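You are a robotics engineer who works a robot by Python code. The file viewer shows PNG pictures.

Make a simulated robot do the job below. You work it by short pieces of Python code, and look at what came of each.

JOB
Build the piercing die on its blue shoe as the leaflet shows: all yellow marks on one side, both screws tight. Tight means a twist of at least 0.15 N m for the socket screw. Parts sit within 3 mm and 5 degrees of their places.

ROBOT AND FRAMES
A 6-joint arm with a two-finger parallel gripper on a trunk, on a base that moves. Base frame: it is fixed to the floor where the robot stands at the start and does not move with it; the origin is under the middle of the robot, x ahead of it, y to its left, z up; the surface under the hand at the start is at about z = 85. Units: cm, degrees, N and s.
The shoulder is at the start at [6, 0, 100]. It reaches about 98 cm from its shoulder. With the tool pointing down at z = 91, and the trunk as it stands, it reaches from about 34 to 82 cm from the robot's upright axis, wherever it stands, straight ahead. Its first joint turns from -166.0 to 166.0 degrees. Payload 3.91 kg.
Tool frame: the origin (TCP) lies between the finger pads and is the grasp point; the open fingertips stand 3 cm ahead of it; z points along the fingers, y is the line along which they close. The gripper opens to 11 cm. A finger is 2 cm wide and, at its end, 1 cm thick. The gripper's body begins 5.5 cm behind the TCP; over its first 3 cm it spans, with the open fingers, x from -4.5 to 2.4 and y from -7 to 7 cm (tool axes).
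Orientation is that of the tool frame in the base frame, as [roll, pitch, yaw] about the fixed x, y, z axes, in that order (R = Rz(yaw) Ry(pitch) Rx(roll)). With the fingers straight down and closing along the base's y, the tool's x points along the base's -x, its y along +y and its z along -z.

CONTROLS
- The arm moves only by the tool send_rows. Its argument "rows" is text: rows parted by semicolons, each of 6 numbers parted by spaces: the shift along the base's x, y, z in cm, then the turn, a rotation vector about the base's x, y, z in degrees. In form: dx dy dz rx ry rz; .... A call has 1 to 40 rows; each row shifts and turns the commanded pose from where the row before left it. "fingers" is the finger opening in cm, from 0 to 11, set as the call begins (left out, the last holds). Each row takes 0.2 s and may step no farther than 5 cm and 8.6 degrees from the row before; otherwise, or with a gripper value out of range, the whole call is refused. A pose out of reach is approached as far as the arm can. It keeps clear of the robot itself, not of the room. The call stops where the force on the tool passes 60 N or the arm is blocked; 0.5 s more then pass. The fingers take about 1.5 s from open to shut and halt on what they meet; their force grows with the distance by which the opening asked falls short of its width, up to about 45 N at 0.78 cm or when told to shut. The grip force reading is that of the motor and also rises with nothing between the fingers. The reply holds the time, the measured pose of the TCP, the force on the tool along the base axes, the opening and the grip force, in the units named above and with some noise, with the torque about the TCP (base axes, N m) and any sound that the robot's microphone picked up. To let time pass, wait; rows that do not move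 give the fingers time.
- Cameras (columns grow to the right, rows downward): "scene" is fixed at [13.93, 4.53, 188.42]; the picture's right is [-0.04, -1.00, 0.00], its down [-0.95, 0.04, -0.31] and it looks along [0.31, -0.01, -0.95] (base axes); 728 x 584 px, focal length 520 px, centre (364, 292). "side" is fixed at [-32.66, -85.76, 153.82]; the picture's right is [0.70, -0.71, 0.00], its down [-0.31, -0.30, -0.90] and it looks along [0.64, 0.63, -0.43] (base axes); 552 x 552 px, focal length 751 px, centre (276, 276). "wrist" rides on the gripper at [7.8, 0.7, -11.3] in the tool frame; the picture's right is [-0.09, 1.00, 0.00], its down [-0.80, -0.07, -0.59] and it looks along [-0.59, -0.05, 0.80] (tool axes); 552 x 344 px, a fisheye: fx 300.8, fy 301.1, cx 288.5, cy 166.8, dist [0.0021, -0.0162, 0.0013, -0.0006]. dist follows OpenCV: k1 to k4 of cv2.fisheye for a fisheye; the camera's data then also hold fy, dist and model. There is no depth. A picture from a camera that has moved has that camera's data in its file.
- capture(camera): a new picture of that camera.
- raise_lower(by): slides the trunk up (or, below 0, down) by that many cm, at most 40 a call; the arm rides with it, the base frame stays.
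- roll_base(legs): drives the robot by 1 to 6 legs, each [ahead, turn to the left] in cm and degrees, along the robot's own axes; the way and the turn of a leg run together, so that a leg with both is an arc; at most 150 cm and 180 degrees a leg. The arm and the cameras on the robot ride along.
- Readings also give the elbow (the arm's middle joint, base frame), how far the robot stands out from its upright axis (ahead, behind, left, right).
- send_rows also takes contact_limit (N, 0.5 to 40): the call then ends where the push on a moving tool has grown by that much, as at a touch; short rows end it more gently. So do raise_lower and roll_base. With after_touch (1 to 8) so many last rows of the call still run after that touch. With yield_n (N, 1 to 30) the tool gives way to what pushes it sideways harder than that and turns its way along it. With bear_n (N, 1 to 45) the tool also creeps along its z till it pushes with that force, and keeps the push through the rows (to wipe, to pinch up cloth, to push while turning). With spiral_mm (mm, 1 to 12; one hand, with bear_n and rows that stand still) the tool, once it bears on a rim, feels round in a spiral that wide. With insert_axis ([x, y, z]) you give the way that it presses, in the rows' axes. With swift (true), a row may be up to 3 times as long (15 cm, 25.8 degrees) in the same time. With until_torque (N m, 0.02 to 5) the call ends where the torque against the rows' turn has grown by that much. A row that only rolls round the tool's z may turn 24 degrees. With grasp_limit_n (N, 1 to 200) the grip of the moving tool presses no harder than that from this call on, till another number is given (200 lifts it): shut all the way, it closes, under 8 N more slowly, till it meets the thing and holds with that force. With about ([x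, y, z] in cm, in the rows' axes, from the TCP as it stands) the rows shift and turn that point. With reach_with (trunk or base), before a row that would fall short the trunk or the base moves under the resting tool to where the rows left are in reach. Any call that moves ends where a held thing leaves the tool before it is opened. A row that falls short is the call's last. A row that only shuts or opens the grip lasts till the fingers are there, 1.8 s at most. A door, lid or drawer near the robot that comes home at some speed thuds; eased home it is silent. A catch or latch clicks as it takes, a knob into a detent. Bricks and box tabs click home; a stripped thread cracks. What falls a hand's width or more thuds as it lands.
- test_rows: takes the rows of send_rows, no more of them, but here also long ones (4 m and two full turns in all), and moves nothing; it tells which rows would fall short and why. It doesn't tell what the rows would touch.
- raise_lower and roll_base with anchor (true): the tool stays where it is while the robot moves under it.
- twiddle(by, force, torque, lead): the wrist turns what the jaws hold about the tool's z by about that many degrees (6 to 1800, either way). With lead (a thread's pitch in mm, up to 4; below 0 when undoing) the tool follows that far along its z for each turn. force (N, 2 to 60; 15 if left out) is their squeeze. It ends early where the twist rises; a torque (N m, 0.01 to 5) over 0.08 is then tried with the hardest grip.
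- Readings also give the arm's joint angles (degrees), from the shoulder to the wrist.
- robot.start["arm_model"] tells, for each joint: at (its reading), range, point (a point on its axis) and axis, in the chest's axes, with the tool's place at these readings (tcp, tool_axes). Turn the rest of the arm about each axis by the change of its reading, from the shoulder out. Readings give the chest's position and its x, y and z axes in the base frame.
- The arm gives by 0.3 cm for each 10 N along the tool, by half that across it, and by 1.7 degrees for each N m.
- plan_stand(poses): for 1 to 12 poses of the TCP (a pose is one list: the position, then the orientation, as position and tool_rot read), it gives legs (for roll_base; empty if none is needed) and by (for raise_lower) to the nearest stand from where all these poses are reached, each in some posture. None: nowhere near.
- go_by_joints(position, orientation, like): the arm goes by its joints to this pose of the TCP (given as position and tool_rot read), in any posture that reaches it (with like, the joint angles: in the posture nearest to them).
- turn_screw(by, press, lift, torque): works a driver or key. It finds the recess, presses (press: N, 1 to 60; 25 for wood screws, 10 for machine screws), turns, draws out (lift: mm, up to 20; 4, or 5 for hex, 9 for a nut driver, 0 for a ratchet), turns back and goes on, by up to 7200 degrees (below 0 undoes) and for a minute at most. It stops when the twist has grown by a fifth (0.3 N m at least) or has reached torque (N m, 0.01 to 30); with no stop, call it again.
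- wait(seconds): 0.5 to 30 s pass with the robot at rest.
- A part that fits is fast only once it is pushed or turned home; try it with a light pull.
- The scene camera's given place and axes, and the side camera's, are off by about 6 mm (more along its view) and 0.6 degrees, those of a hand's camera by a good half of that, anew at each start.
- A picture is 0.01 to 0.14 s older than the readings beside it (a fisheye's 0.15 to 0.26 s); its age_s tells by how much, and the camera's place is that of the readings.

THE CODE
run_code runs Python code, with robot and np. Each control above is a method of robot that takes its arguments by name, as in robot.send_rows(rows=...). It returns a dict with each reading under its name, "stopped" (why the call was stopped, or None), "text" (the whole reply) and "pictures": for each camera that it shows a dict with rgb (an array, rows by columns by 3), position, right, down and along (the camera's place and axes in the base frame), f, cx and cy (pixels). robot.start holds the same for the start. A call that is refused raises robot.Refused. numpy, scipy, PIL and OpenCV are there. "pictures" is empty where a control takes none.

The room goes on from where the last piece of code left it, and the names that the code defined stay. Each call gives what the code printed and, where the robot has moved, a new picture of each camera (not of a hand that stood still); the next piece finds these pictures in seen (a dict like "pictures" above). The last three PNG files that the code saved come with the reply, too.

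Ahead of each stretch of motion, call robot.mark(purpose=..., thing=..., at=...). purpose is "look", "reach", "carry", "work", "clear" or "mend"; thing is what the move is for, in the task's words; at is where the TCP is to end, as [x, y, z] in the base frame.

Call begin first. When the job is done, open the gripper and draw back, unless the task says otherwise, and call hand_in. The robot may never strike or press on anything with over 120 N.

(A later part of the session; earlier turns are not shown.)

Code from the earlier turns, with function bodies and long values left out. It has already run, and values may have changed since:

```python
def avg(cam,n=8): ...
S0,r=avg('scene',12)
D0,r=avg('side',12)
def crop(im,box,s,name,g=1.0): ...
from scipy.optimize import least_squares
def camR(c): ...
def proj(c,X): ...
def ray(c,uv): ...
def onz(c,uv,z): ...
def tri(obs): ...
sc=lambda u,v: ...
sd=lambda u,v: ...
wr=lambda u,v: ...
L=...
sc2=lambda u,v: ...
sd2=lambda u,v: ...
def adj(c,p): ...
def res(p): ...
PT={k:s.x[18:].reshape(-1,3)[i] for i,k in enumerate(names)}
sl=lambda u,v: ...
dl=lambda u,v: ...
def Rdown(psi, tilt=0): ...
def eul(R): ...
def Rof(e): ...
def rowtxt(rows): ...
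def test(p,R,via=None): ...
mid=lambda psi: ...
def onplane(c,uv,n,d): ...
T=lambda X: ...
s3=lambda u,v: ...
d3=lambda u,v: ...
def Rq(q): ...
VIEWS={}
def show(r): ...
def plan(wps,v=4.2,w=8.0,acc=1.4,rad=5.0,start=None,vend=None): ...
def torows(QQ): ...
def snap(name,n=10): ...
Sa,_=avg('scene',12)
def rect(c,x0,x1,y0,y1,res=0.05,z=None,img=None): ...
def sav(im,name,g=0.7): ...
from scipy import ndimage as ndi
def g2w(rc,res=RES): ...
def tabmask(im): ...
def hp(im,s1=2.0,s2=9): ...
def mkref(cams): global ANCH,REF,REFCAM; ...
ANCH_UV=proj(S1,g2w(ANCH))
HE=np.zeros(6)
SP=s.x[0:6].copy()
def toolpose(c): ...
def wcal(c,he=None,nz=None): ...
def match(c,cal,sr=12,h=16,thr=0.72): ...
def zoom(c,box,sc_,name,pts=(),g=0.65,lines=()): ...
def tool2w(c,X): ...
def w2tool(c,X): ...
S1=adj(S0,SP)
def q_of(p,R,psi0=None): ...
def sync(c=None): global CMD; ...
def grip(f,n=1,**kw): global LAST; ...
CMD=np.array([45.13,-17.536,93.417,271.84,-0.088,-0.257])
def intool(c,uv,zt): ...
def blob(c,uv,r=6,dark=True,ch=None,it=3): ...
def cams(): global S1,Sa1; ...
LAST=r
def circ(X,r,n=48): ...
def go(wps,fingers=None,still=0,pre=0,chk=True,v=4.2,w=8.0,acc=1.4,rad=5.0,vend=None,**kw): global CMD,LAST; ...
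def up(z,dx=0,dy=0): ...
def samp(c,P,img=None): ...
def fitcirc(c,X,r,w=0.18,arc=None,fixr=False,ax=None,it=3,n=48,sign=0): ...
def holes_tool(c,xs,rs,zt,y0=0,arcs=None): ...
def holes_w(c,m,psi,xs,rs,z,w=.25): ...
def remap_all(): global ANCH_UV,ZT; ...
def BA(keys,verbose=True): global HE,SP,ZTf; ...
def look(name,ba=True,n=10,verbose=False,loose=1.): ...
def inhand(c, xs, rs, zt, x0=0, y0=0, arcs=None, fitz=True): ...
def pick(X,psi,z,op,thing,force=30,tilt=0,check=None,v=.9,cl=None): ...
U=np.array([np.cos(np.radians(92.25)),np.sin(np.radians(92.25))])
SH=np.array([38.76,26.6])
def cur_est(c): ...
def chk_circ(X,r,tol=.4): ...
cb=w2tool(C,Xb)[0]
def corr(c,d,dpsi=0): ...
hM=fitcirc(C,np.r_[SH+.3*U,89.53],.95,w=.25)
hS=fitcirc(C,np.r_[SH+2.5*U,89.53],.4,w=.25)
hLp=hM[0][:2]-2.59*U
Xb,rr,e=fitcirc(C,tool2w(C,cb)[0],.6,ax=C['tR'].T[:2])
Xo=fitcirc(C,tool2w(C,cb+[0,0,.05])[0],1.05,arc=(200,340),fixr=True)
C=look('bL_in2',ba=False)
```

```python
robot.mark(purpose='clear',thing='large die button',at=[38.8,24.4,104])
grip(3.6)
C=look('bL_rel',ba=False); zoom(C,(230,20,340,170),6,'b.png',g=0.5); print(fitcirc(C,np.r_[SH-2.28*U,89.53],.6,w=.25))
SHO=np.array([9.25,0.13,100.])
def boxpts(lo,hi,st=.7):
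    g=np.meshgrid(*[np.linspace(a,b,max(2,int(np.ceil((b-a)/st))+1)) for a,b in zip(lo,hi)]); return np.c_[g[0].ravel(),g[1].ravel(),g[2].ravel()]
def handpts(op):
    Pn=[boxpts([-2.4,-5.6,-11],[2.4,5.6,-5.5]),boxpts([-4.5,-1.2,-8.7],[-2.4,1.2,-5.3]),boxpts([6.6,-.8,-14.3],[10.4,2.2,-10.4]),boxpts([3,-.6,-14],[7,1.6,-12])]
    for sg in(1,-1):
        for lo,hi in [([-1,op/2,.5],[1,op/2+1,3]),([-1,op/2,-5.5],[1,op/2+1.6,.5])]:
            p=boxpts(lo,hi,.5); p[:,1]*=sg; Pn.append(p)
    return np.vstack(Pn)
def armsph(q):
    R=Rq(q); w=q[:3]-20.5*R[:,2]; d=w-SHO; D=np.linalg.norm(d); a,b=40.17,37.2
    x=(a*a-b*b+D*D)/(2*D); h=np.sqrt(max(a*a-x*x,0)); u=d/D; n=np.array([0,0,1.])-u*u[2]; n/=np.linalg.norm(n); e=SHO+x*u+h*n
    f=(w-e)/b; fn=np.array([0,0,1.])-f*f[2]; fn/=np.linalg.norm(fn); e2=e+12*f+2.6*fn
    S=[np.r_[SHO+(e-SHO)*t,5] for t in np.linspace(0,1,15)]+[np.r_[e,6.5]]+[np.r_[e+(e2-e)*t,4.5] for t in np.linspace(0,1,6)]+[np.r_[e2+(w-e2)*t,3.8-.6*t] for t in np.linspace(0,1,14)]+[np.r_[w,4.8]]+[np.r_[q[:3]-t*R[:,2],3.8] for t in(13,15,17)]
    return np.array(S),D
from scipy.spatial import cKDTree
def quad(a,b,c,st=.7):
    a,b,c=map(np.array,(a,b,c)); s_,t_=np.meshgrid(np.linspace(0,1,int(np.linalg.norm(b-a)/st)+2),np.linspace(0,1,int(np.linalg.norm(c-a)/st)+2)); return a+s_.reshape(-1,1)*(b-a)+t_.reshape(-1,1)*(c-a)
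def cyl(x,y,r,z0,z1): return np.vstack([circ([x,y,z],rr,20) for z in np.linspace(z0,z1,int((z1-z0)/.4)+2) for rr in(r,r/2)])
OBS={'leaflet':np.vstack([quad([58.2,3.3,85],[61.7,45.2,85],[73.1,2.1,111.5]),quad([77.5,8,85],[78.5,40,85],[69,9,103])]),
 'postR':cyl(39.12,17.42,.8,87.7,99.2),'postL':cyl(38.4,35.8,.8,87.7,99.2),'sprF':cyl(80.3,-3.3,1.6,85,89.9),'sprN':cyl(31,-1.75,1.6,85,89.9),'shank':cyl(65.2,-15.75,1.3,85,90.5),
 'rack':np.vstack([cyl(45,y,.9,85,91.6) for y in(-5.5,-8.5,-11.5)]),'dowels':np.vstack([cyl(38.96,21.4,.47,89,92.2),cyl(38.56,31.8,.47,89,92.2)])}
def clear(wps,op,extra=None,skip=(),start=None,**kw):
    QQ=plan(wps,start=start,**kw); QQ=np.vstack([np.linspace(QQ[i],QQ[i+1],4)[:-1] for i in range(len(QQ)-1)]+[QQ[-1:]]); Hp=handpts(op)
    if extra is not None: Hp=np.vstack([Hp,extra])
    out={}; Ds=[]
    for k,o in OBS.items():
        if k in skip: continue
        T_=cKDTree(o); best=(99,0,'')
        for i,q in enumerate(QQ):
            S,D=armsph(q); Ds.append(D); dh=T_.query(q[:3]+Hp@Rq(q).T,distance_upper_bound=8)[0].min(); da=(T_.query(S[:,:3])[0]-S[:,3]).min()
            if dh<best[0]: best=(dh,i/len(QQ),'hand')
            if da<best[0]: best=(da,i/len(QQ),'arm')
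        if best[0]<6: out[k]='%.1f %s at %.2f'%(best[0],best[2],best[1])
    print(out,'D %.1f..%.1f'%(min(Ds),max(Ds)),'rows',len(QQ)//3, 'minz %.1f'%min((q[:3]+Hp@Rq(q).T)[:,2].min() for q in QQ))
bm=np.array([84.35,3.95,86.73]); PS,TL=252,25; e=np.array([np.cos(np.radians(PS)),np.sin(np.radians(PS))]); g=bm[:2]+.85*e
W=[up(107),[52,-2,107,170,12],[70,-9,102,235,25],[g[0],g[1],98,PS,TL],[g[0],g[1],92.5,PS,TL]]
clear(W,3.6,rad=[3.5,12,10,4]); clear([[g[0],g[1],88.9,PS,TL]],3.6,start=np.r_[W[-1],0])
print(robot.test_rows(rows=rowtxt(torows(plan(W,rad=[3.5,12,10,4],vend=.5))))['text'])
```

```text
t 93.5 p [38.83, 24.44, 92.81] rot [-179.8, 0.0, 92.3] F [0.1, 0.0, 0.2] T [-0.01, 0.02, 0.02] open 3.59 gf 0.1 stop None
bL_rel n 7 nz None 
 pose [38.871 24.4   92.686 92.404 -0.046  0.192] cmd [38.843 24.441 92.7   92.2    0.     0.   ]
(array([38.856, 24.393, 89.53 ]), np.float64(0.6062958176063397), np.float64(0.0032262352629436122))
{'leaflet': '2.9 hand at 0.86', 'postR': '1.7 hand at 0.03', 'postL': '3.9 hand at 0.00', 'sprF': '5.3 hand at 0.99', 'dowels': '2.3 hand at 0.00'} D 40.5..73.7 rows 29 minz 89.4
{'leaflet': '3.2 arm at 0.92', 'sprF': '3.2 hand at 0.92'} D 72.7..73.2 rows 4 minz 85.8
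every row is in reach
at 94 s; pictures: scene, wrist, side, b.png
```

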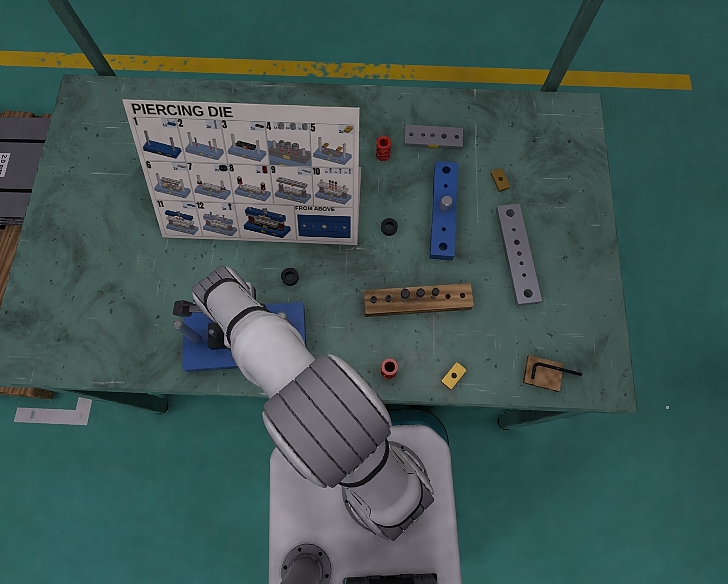

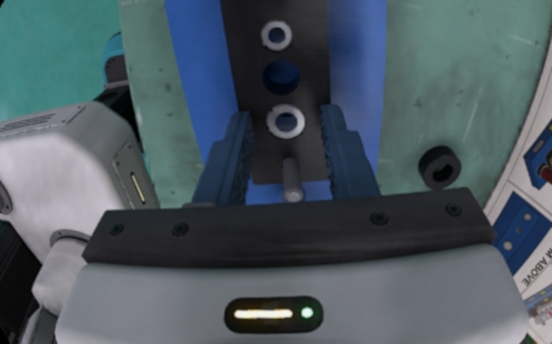

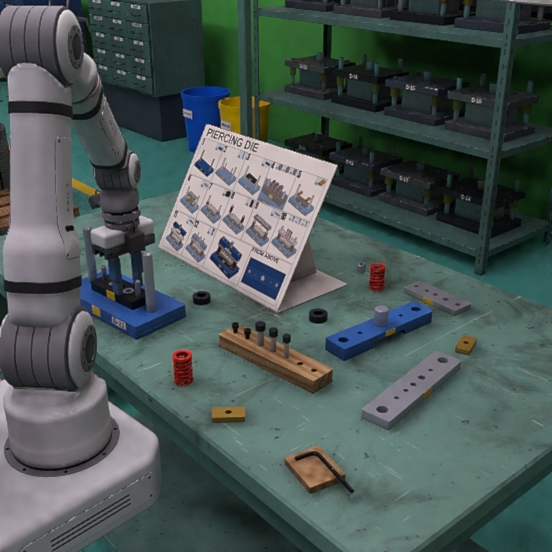

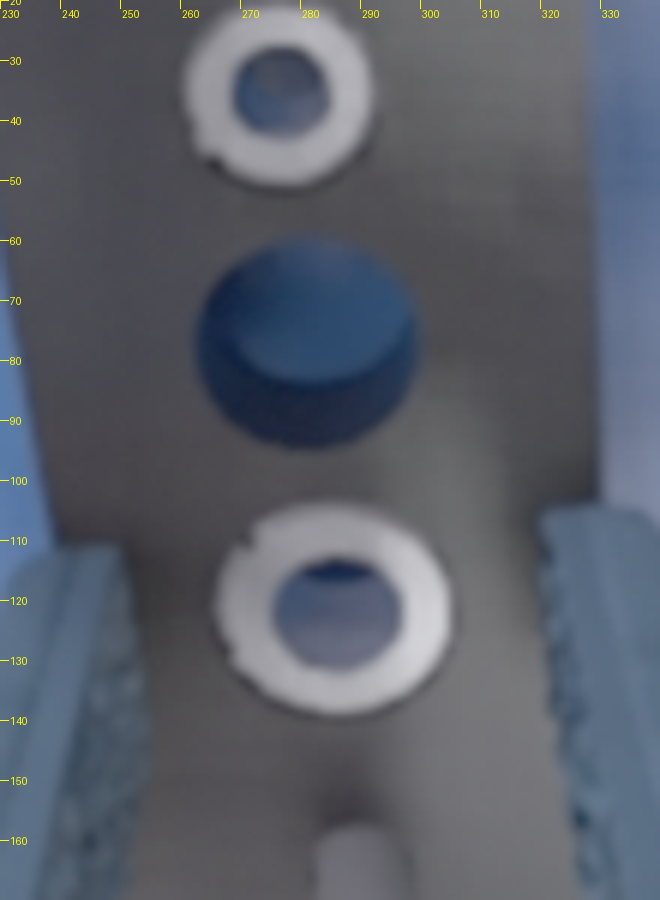

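```python
PS,TL=256,30; e=np.array([np.cos(np.radians(PS)),np.sin(np.radians(PS))]); g=bm[:2]+1.1*e
W=[up(107),[52,-5,107,170,14],[74,-13,101,245,30],[g[0]-.3,g[1]-1.5,96.5,PS,TL],[g[0],g[1],92.0,PS,TL]]
RD=[3.5,12,10,3]
clear(W,3.6,rad=RD); clear([[g[0],g[1],88.9,PS,TL]],3.6,start=np.r_[W[-1],0])
QQ=plan(W,rad=RD,vend=.5); print(len(QQ))
```

```text
{'leaflet': '4.9 arm at 0.99', 'postR': '1.7 hand at 0.03', 'postL': '3.9 hand at 0.00', 'sprF': '4.6 hand at 0.88', 'dowels': '2.3 hand at 0.00'} D 40.5..73.7 rows 30 minz 88.9
{'leaflet': '4.8 arm at 0.40', 'sprF': '2.6 hand at 0.90'} D 73.0..73.4 rows 3 minz 85.8
34
at 94 s; pictures: none, as the robot has not moved
```

```python
robot.mark(purpose='reach',thing='middle die button',at=[g[0],g[1],88.9])
go(W,rad=RD,vend=.5,still=3,fingers=3.6)
C=look('bM_pre'); zoom(C,(220,40,350,190),7,'a.png',lines=[proj(C,circ(bm,.5)),proj(C,circ(bm,.9)),proj(C,circ(bm-[0,0,1.78],.9))],g=0.6)
```

```text
t 100.8 p [84.18, 2.93, 92.03] rot [-180.0, 29.8, -104.2] F [-0.6, 0.4, 0.1] T [-0.01, 0.01, 0.02] open 3.59 gf 0.1 stop None
scene [ 0.128 -0.574  0.248 -0.05  -0.134 -0.056] zt 85.138 HE [-0.142  0.096 -0.19   0.042 -0.035  0.002]
bM_pre n 1 nz [ 0.027 -0.037  0.013 -0.008 -0.008 -0.007] 
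 pose [ 84.256   3.108  91.956 255.934  29.703   0.07 ] cmd [ 84.084   2.883  92.    256.     30.      0.   ]
at 101 s; pictures: scene, wrist, side, a.png
```

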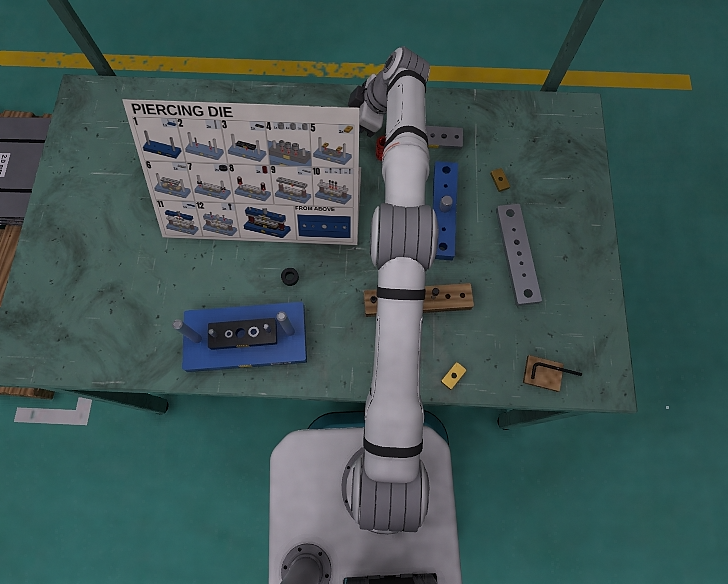

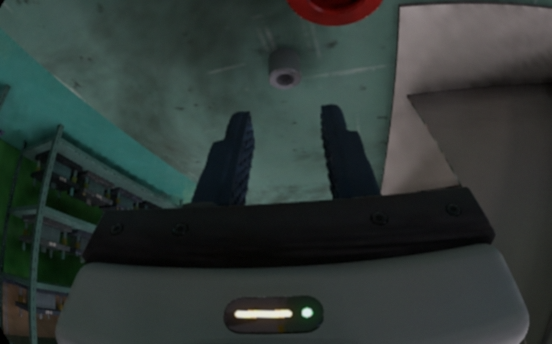

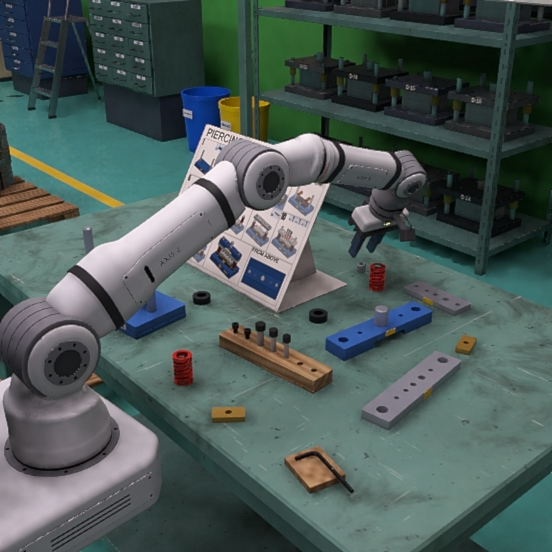

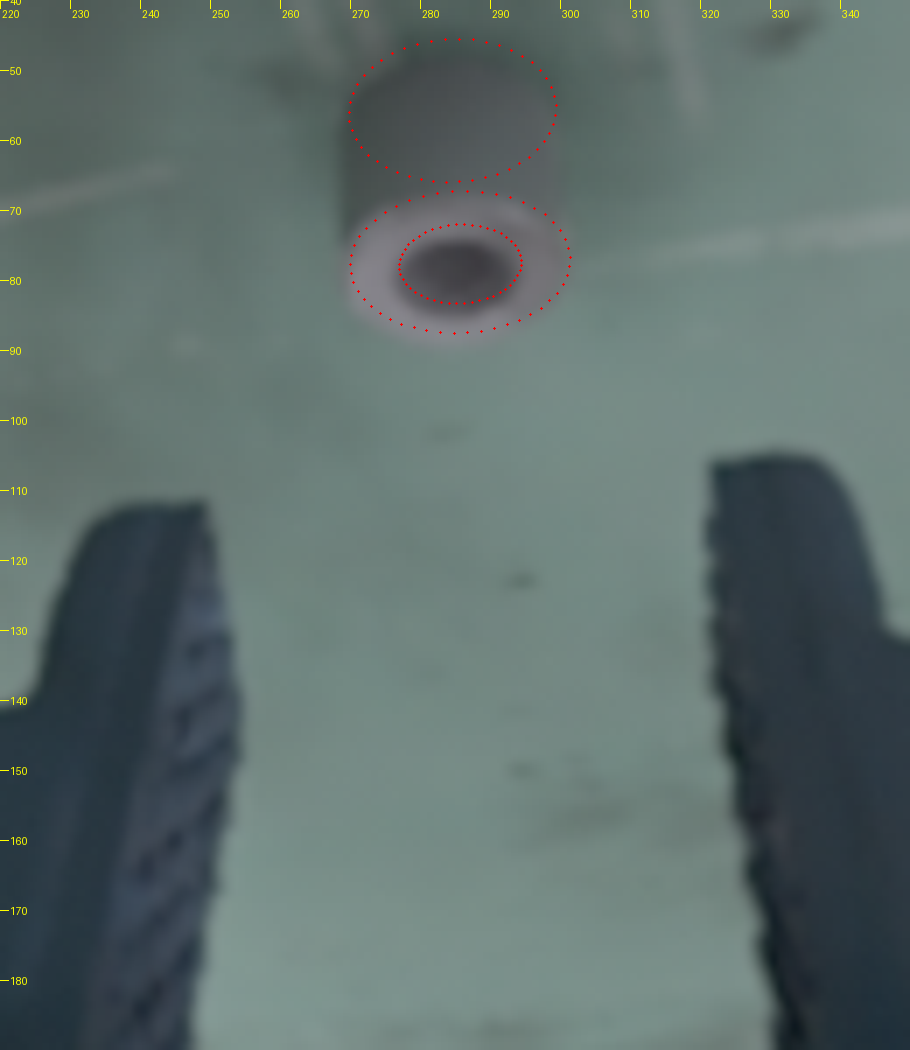

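```python
import inspect
src=inspect.getsource(BA) if False else None
def BA(keys,verbose=True):
    global HE,SP,ZTf
    keys=list(keys); lo=np.array([VIEWS[k].get('loose',1.) for k in keys])[:,None]
    def vres(k,A,he,nz):
        c=VIEWS[k]; M=c['m']
        if len(M)==0: return np.zeros(0)
        cal=wcal(c,he,nz); X=A[M[:,0].astype(int)]
        d=np.linalg.norm(X-cal['position'],axis=1); sig=np.hypot(0.025*300/d,0.18)
        return ((proj(cal,X)-M[:,1:3])/sig[:,None]).ravel()
    def res(p,split=False):
        zt=p[6]; he=p[7:13]; A=onz(adj(S0,p[:6]),ANCH_UV,zt)
        o=[vres(k,A,he,p[13+6*j:19+6*j]) for j,k in enumerate(keys)]
        if split: return o
        o=[np.sign(x)*np.sqrt(4*np.log1p(x*x/4)) for x in o]
        o+=[p[:3]/.45,p[3:6]/.4,[(zt-85.0)/.02],he[:3]/.25,he[3:]/.25,(p[13:].reshape(-1,6)/[.06,.06,.06,.06,.06,.06]/lo).ravel()]
        return np.concatenate(o)
    p0=np.r_[SP,ZTf,HE,np.concatenate([VIEWS[k].get('nz',np.zeros(6)) for k in keys])]
    n=len(res(p0)); Sp=np.zeros((n,len(p0)),bool); Sp[:,:13]=True; i=0
    for j,k in enumerate(keys): m_=2*len(VIEWS[k]['m']); Sp[i:i+m_,13+6*j:19+6*j]=True; i+=m_
    Sp[i+13:,13:]=np.eye(6*len(keys),dtype=bool)
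    from scipy.optimize._numdiff import approx_derivative, group_columns
    gr=group_columns(Sp); p=p0
    for it in range(5):
        J=approx_derivative(res,p,method='2-point',abs_step=1e-5,sparsity=(Sp,gr)).toarray(); dp=np.linalg.solve(J.T@J,-J.T@res(p)); p=p+dp
        if abs(dp).max()<2e-3: break
    SP=p[:6]; ZTf=p[6]; HE=p[7:13]
    for j,(k,e) in enumerate(zip(keys,res(p,True))):
        VIEWS[k]['nz']=p[13+6*j:19+6*j]
        if verbose: print(k,len(e)//2,'med %.2f'%np.median(abs(e)) if len(e) else '',VIEWS[k]['nz'])
    print('scene',SP,'zt %.3f'%ZTf,'HE',HE); cams()
BA(list(VIEWS),False); remap_all(); BA(list(VIEWS),False)
# side camera against the calibrated scene camera
nm=[k for k in L if L[k][0] is not None and L[k][1] is not None and not k.startswith('shoe') and not k.startswith('key')]
zk={'die_far':86.8,'die_near':86.8,'btnL':86.8,'btnS':86.8,'holeR':87.77}
def rs_(p):
    c=adj(D0,p[:6]); X=np.array([onz(S1,L[k][0],z)[0] for k,z in zip(nm,p[6:])])
    return np.r_[((proj(c,X)-np.array([L[k][1] for k in nm]))/.3).ravel(),p[:3]/.45,p[3:6]/.4,[(p[6+nm.index(k)]-z)/.04 for k,z in zk.items()]]
so=least_squares(rs_,np.r_[np.zeros(6),[PT[k][2] for k in nm]],loss='soft_l1'); DP=so.x[:6]; D1=adj(D0,DP); print(DP)
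for k,z in zip(nm,so.x[6:]): PT[k]=onz(S1,L[k][0],z)[0]; print(k,PT[k])
C=wcal(VIEWS['bM_pre']); print(len(VIEWS['bM_pre']['m']),VIEWS['bM_pre']['nz'],q_of(C['tp'],C['tR']))
f=fitcirc(C,[84.4,4.1,86.8],.5,w=.25); print(f); print(onz(D1,sd(846,96),86.8), tri([(D1,sd(846,96)),(C,proj(C,f[0])[0])]))
```

```text
scene [ 0.118 -0.595  0.118 -0.041 -0.14  -0.041] zt 85.003 HE [-0.132  0.092 -0.055  0.041 -0.041 -0.011]
scene [ 0.118 -0.579  0.119 -0.05  -0.14  -0.04 ] zt 85.003 HE [-0.13   0.093 -0.051  0.04  -0.05  -0.01 ]
[-0.068  0.021 -0.232  0.038  0.113 -0.054]
strip_h1 [84.758 -9.939 86.21 ]
strip_h5 [ 83.613 -20.361  86.226]
top_far [ 74.392 -16.891  87.487]
top_near [ 56.168 -14.549  87.461]
top_s_far [ 70.424 -16.439  87.491]
top_s_near [ 60.119 -15.079  87.43 ]
shank [ 65.211 -15.751  90.567]
pp_far [ 63.749 -29.951  86.632]
pp_near [ 45.334 -31.277  86.641]
die_far [ 63.693 -41.738  86.8  ]
die_near [ 53.345 -41.364  86.813]
brassF [ 72.468 -29.139  86.038]
brassN [ 29.233 -14.513  86.018]
sprF [80.382 -3.313 90.024]
sprN [30.911 -1.761 89.976]
colR [61.899 -3.643 86.466]
btnL [53.785  2.802 86.789]
btnS [37.557  3.467 86.789]
scr1 [44.698  0.643 89.178]
scr2 [44.788 -2.326 89.156]
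pL [44.845 -5.503 91.694]
pM [44.888 -8.487 91.68 ]
pS [ 44.988 -11.487  91.611]
dw1 [ 45.034 -14.501  91.962]
dw2 [ 45.174 -17.508  91.899]
postR [39.128 17.48  99.416]
holeR [38.921 21.43  87.78 ]
colL [51.226 17.72  86.547]
1 [ 0.031 -0.072 -0.001 -0.009 -0.003 -0.012] [ 84.259   3.072  91.942 255.927  29.701   0.064]
(array([84.398,  3.902, 86.8  ]), np.float64(0.4901037770598972), np.float64(0.003633492710424118))
[[84.443  3.987 86.8  ]] (array([84.4  ,  3.934, 86.807]), [[0.07, 0.1], [0.16, 0.43]])
at 101 s; pictures: none, as the robot has not moved
```

```python
X=np.array([84.40,3.92,86.8])
r=pick([84.02,2.80],PS,88.9,3.6,'middle die button',25,tilt=TL,check=chk_circ(X,.5),cl=8,v=.5)
C=look('bM_grip',ba=False)
f=fitcirc(C,X,.5,w=.25); print(f); cbM=w2tool(C,f[0])[0]; print(cbM, C['tR'].T@[0,0,1])
zoom(C,(230,60,340,170),8,'a.png',lines=[proj(C,circ(f[0],.5)),proj(C,circ(f[0],.9)),proj(C,circ(f[0]-[0,0,1.78],.9))],g=0.5)
```

```text
t 102.8 p [84.0, 2.71, 88.9] rot [-180.0, 29.8, -104.2] F [0.0, 0.5, -0.4] T [0.03, -0.02, 0.01] open 3.59 gf 0.2 stop None
check [84.424  4.044 86.8  ] 0.49140826641611873 0.0070166309299919205
t 104.2 p [84.02, 2.71, 88.94] rot [-180.0, 29.8, -104.2] F [-1.0, 0.1, 2.0] T [0.02, 0.02, 0.01] open 1.79 gf 21.7 stop None
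bM_grip n 3 nz None 
 pose [ 84.2     2.807  89.009 255.88   29.831  -0.01 ] cmd [ 84.02   2.8   88.9  256.    30.     0.  ]
(array([84.484,  3.951, 86.8  ]), np.float64(0.4864448126842296), np.float64(0.01569572153780613))
[0.076 0.004 2.502] [-0.497  0.    -0.867]
at 104 s; pictures: scene, wrist, side, a.png
```

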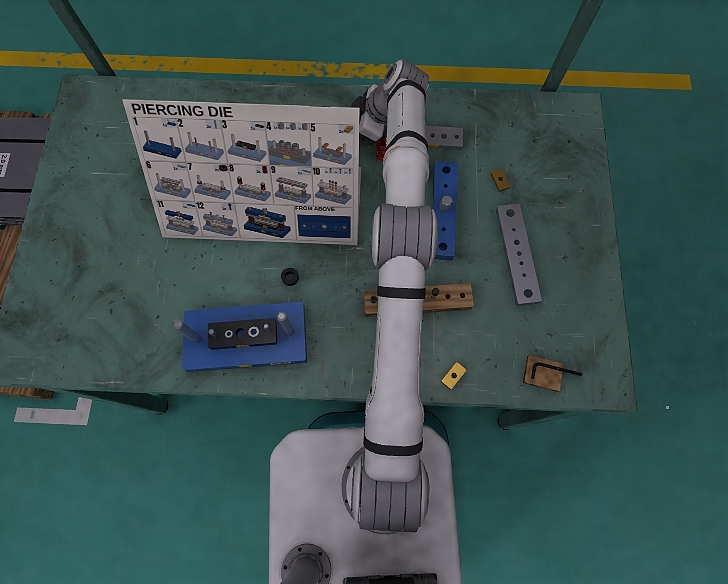

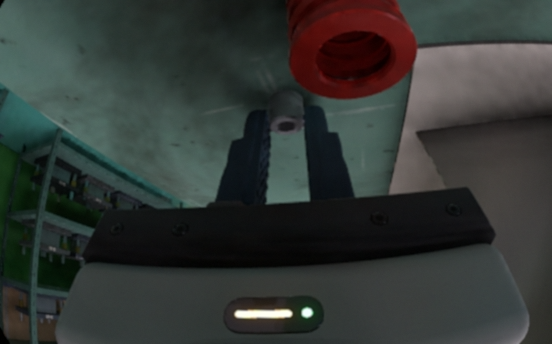

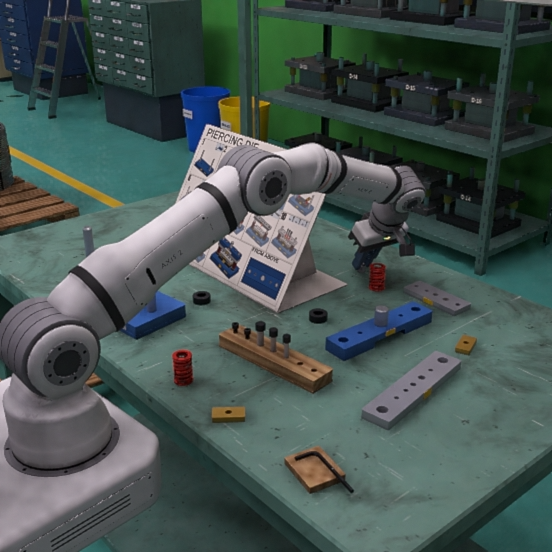

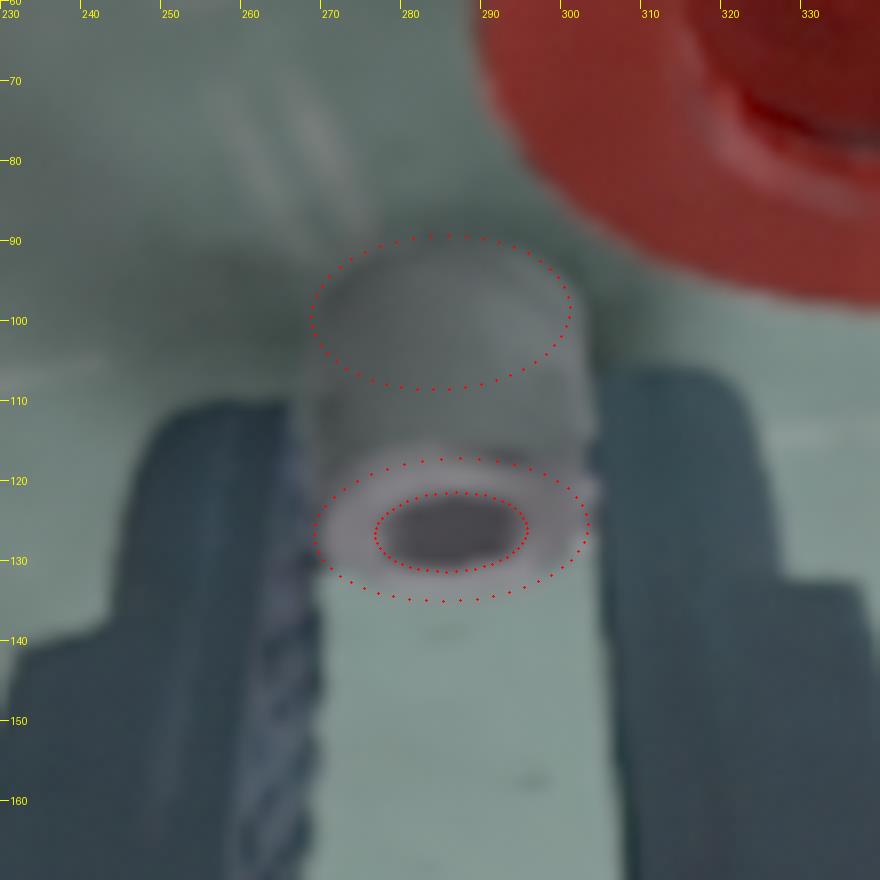

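```python
assert 1.6<LAST['opening']<2.0
hMw=np.r_[SH+.3*U+[.01,.03],89.58]; Rp=Rq([0,0,0,182,29.9,0]); off=Rp@cbM; print(off); g=hMw[:2]-off[:2]-[.08,0]
W=[up(97,-.3,-1.2),[74,-13,102,245,30],[52,-3,107,205,30],[g[0],g[1],108,182,30],[g[0],g[1],94.3,182,30]]; RD=[3,10,12,5]
btn=(circ([0,0,-1.8],.9,8)@Rp+cbM)
clear(W,1.8,extra=btn,rad=RD); clear([[g[0],g[1],92.7,182,30]],3.4,start=np.r_[W[-1],0])
robot.mark(purpose='carry',thing='middle die button',at=[g[0],g[1],92.8])
go(W,rad=RD,vend=.4,still=3)
C=look('bM_over')
def showM(C,name='a.png'):
    top=tool2w(C,cbM)[0]; zoom(C,(210,50,360,170),7,name,lines=[proj(C,circ(hMw,.95)),proj(C,circ(top,.5)),proj(C,circ(top-[0,0,1.78],.9))],g=0.5)
    a=fitcirc(C,np.r_[SH+2.5*U,89.58],.4,w=.25); b=fitcirc(C,np.r_[SH-2.28*U,89.58],.6,w=.25); m_=fitcirc(C,hMw,.95,arc=(130,230),fixr=True); t_=fitcirc(C,top,.5)
    print(a,b,m_,t_,top,sep='\n')
showM(C)
```

```text
[ 1.181  0.045 -2.207]
{'leaflet': '4.9 arm at 0.00', 'postR': '3.7 hand at 0.99', 'postL': '3.2 hand at 0.99', 'sprF': '2.6 hand at 0.00', 'dowels': '2.5 hand at 0.99'} D 34.2..73.6 rows 25 minz 84.9
{'postR': '3.6 hand at 0.80', 'postL': '3.0 hand at 0.80', 'dowels': '1.2 hand at 0.90'} D 33.6..34.2 rows 3 minz 89.6
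t 110.7 p [37.6, 26.9, 94.43] rot [-179.8, 29.9, -177.9] F [0.3, -1.5, 0.1] T [-0.03, -0.01, -0.04] open 1.79 gf 22.1 stop None
scene [ 0.115 -0.586  0.132 -0.046 -0.141 -0.041] zt 85.003 HE [-0.125  0.095 -0.055  0.036 -0.06  -0.016]
bM_over n 32 nz [-0.008 -0.002  0.07  -0.038 -0.053  0.063] 
 pose [ 37.485  26.908  94.407 182.125  29.911   0.265] cmd [ 37.497  26.885  94.3   182.     30.      0.   ]
(array([38.689, 29.205, 89.58 ]), np.float64(0.3938475394875082), np.float64(0.002267752135968304))
(array([38.9  , 24.375, 89.58 ]), np.float64(0.5939703945722292), np.float64(0.005209187980724584))
(array([38.771, 26.967, 89.58 ]), 0.95, np.float64(0.0059553013526292276))
(array([38.654, 26.948, 92.2  ]), np.float64(0.49319320403827094), np.float64(0.004717253666615641))
[38.666 26.943 92.2  ]
at 111 s; pictures: scene, wrist, side, a.png
```

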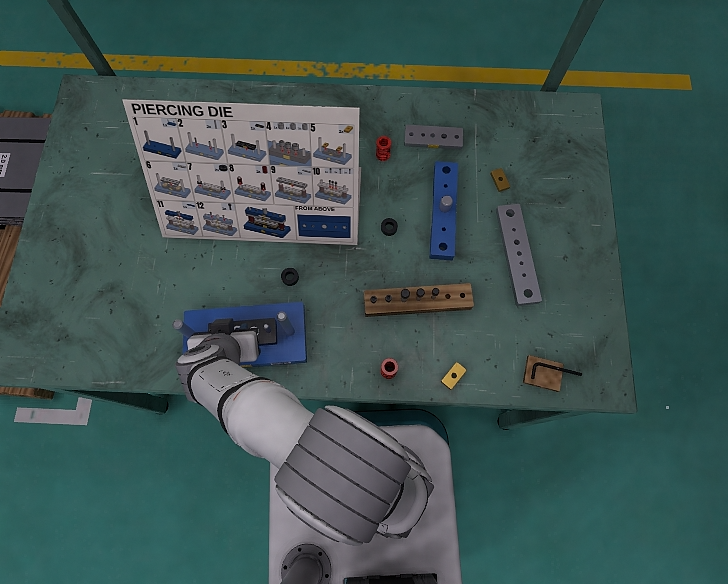

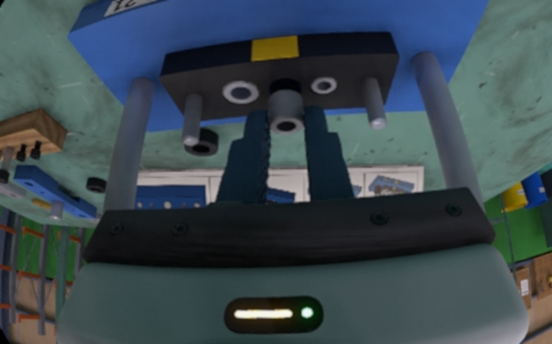

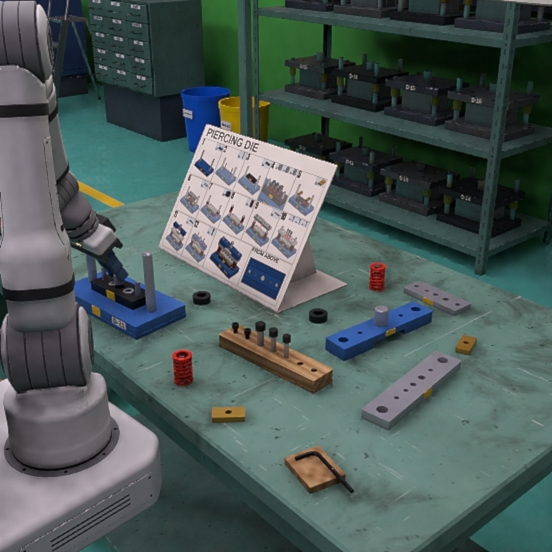

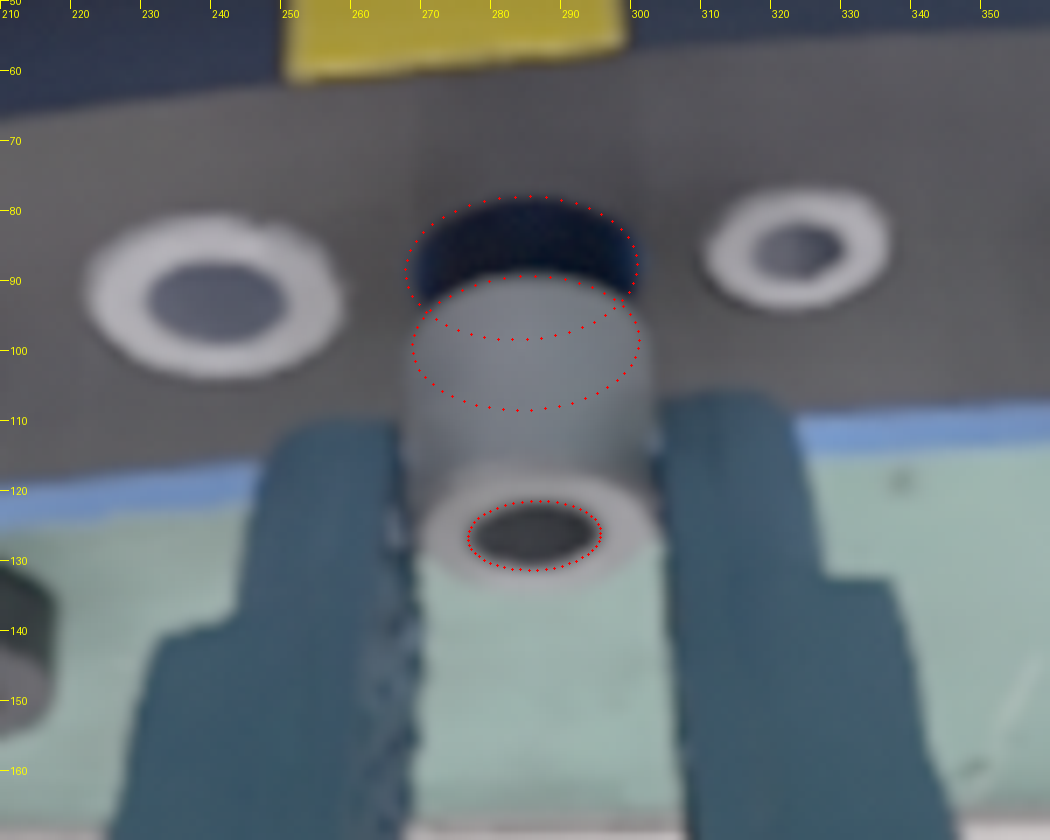

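```python
c_=corr(C,[.12,.03])
r=go([[c_[0],c_[1],93.8,182,30],[c_[0],c_[1],92.7,182,30]],v=.25,acc=.25,rad=.1,contact_limit=10)
C=look('bM_in',ba=False); zoom(C,(210,50,360,170),7,'a.png',g=.5)
```

```text
err [0.033 0.02 ] want [37.651 26.935] cmd [37.591 26.943]
t 112.8 p [37.64, 26.85, 92.68] rot [-179.8, 29.9, -177.9] F [-0.7, 0.6, -0.1] T [0.02, 0.01, -0.01] open 1.79 gf 22.1 stop None
bM_in n 24 nz None 
 pose [ 37.595  26.967  92.74  182.163  29.778   0.266] cmd [ 37.591  26.943  92.7   182.     30.      0.   ]
at 113 s; pictures: scene, wrist, side, a.png
```

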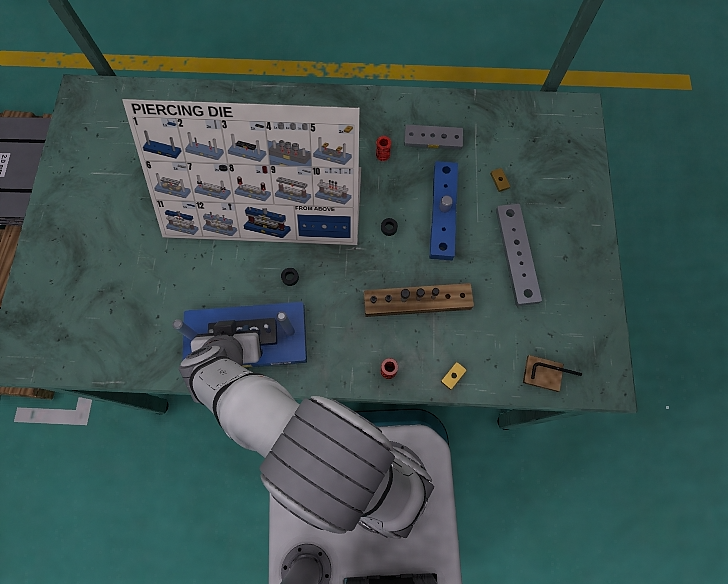

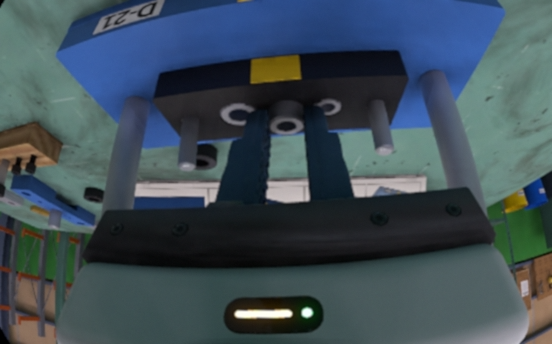

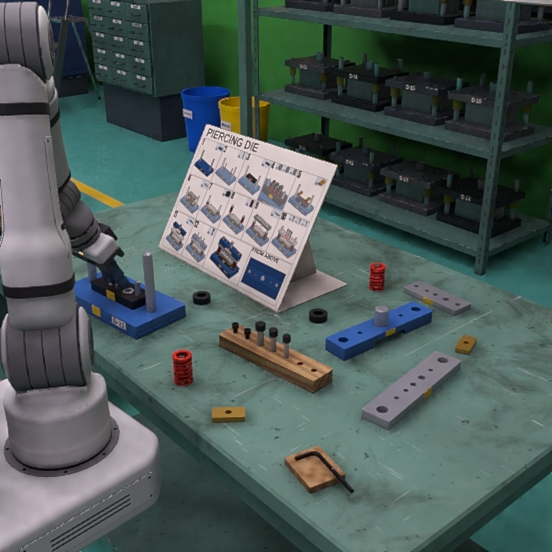

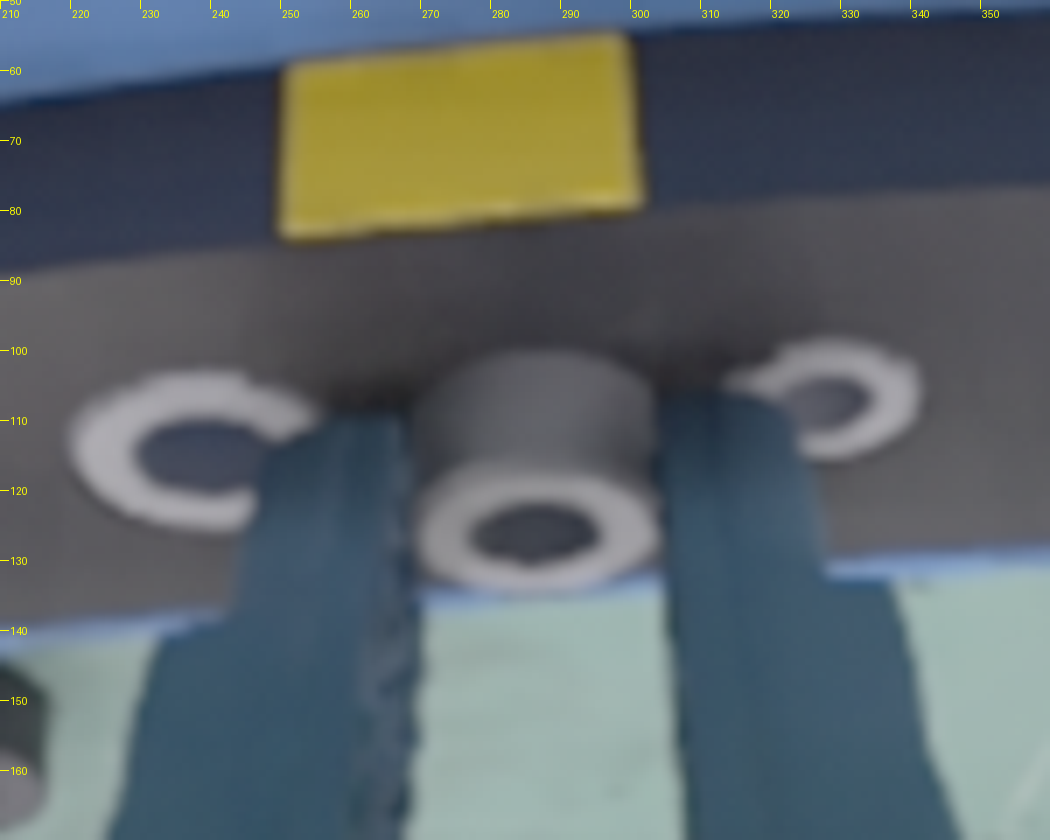

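```python
robot.mark(purpose='clear',thing='middle die button',at=[37.6,26.9,104])
grip(3.0)
C=look('bM_rel',ba=False); zoom(C,(210,50,360,170),7,'a.png',g=.5)
for x,rr in[(2.5,.4),(.3,.5),(-2.28,.6)]: print(fitcirc(C,np.r_[SH+x*U,89.58],rr,w=.25))
def fitrect(c,m,az,Lx,Ly,z,w=.3,sides=(0,1,2,3),ax=None,it=3,frac=.75):
    # sides: +long end, +short side, -long end, -short side
    m=np.r_[m[:2],z] if ax is None else np.array(m,float); E1,E2=np.eye(3)[:2] if ax is None else ax
    for k in range(it):
        a=np.radians(az); u=np.cos(a)*E1+np.sin(a)*E2; v=-np.sin(a)*E1+np.cos(a)*E2; rows=[];rhs=[]
        for sdx in sides:
            n_,t_,h,l=[(u,v,Lx/2,Ly/2),(v,-u,Ly/2,Lx/2),(-u,-v,Lx/2,Ly/2),(-v,u,Ly/2,Lx/2)][sdx]
            ss=np.linspace(-l*frac,l*frac,21); t=np.linspace(-w,w,41); Pp=m+ss[:,None,None]*t_+(h+t)[None,:,None]*n_
            g=np.linalg.norm(np.gradient(samp(c,Pp),axis=1),axis=2); g=ndi.gaussian_filter1d(g,1.5,axis=1); j=g.argmax(1); gm=g.max(1)
            wt=np.clip(g-.7*gm[:,None],0,None)*(abs(np.arange(41)[None]-j[:,None])<9); d=(wt*t).sum(1)/wt.sum(1)
            for s_,d_ in zip(ss,d): rows.append([n_@u,n_@v,-s_,.5*(sdx%2==0),.5*(sdx%2==1)]); rhs.append(d_)
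        A=np.array(rows); b=np.array(rhs); so=least_squares(lambda p:np.r_[(A@p-b)/.02,p[3:]/.2],np.zeros(5),loss='cauchy'); p=so.x
        m=m+p[0]*u+p[1]*v; az+=np.degrees(p[2]); Lx+=p[3]; Ly+=p[4]; w=max(.15,w*.7)
    return m,az,Lx,Ly,np.median(abs(so.fun))*.02
Sn,_=avg('scene',8); Sn1=adj(Sn,SP)
print(fitrect(Sn1,PT['brassN'],-42,4.85,2.55,86.0,w=.4),fitcirc(Sn1,np.r_[PT['brassN'][:2],86.0],.5))
print(fitrect(Sn1,PT['brassF'],20,4.85,2.55,86.0,w=.4),fitcirc(Sn1,np.r_[PT['brassF'][:2],86.0],.5))
crop(Sa['f32'],(310,125,360,170),22,'b.png',.8)
```

```text
t 113.4 p [37.52, 26.9, 92.78] rot [-179.8, 30.0, -178.0] F [0.8, 0.2, -0.7] T [-0.02, -0.01, 0.0] open 2.97 gf 0.1 stop None
bM_rel n 13 nz None 
 pose [ 37.68   26.919  92.851 182.196  29.921   0.295] cmd [ 37.591  26.943  92.7   182.     30.      0.   ]
(array([38.687, 29.23 , 89.58 ]), np.float64(0.5173398188253118), np.float64(0.010327208191283988))
(array([38.818, 27.008, 89.58 ]), np.float64(0.7252326540738578), np.float64(0.015106159812654174))
(array([38.821, 24.284, 89.58 ]), np.float64(0.7201970776802138), np.float64(0.012984292775139756))
(array([ 29.256, -14.531,  86.   ]), np.float64(-43.07435688232428), np.float64(5.013639367529683), np.float64(2.493639172665098), np.float64(0.004095988132621033)) (array([ 29.244, -14.546,  86.   ]), np.float64(0.5348267925943228), np.float64(0.014043014238483678))
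(array([ 72.457, -29.112,  86.   ]), np.float64(15.915419272952386), np.float64(5.017605986975366), np.float64(2.609676975436177), np.float64(0.01535988253885047)) (array([ 72.469, -29.132,  86.   ]), np.float64(0.5066463096230609), np.float64(0.008633803758078058))
at 113 s; pictures: scene, wrist, side, a.png, b.png
```

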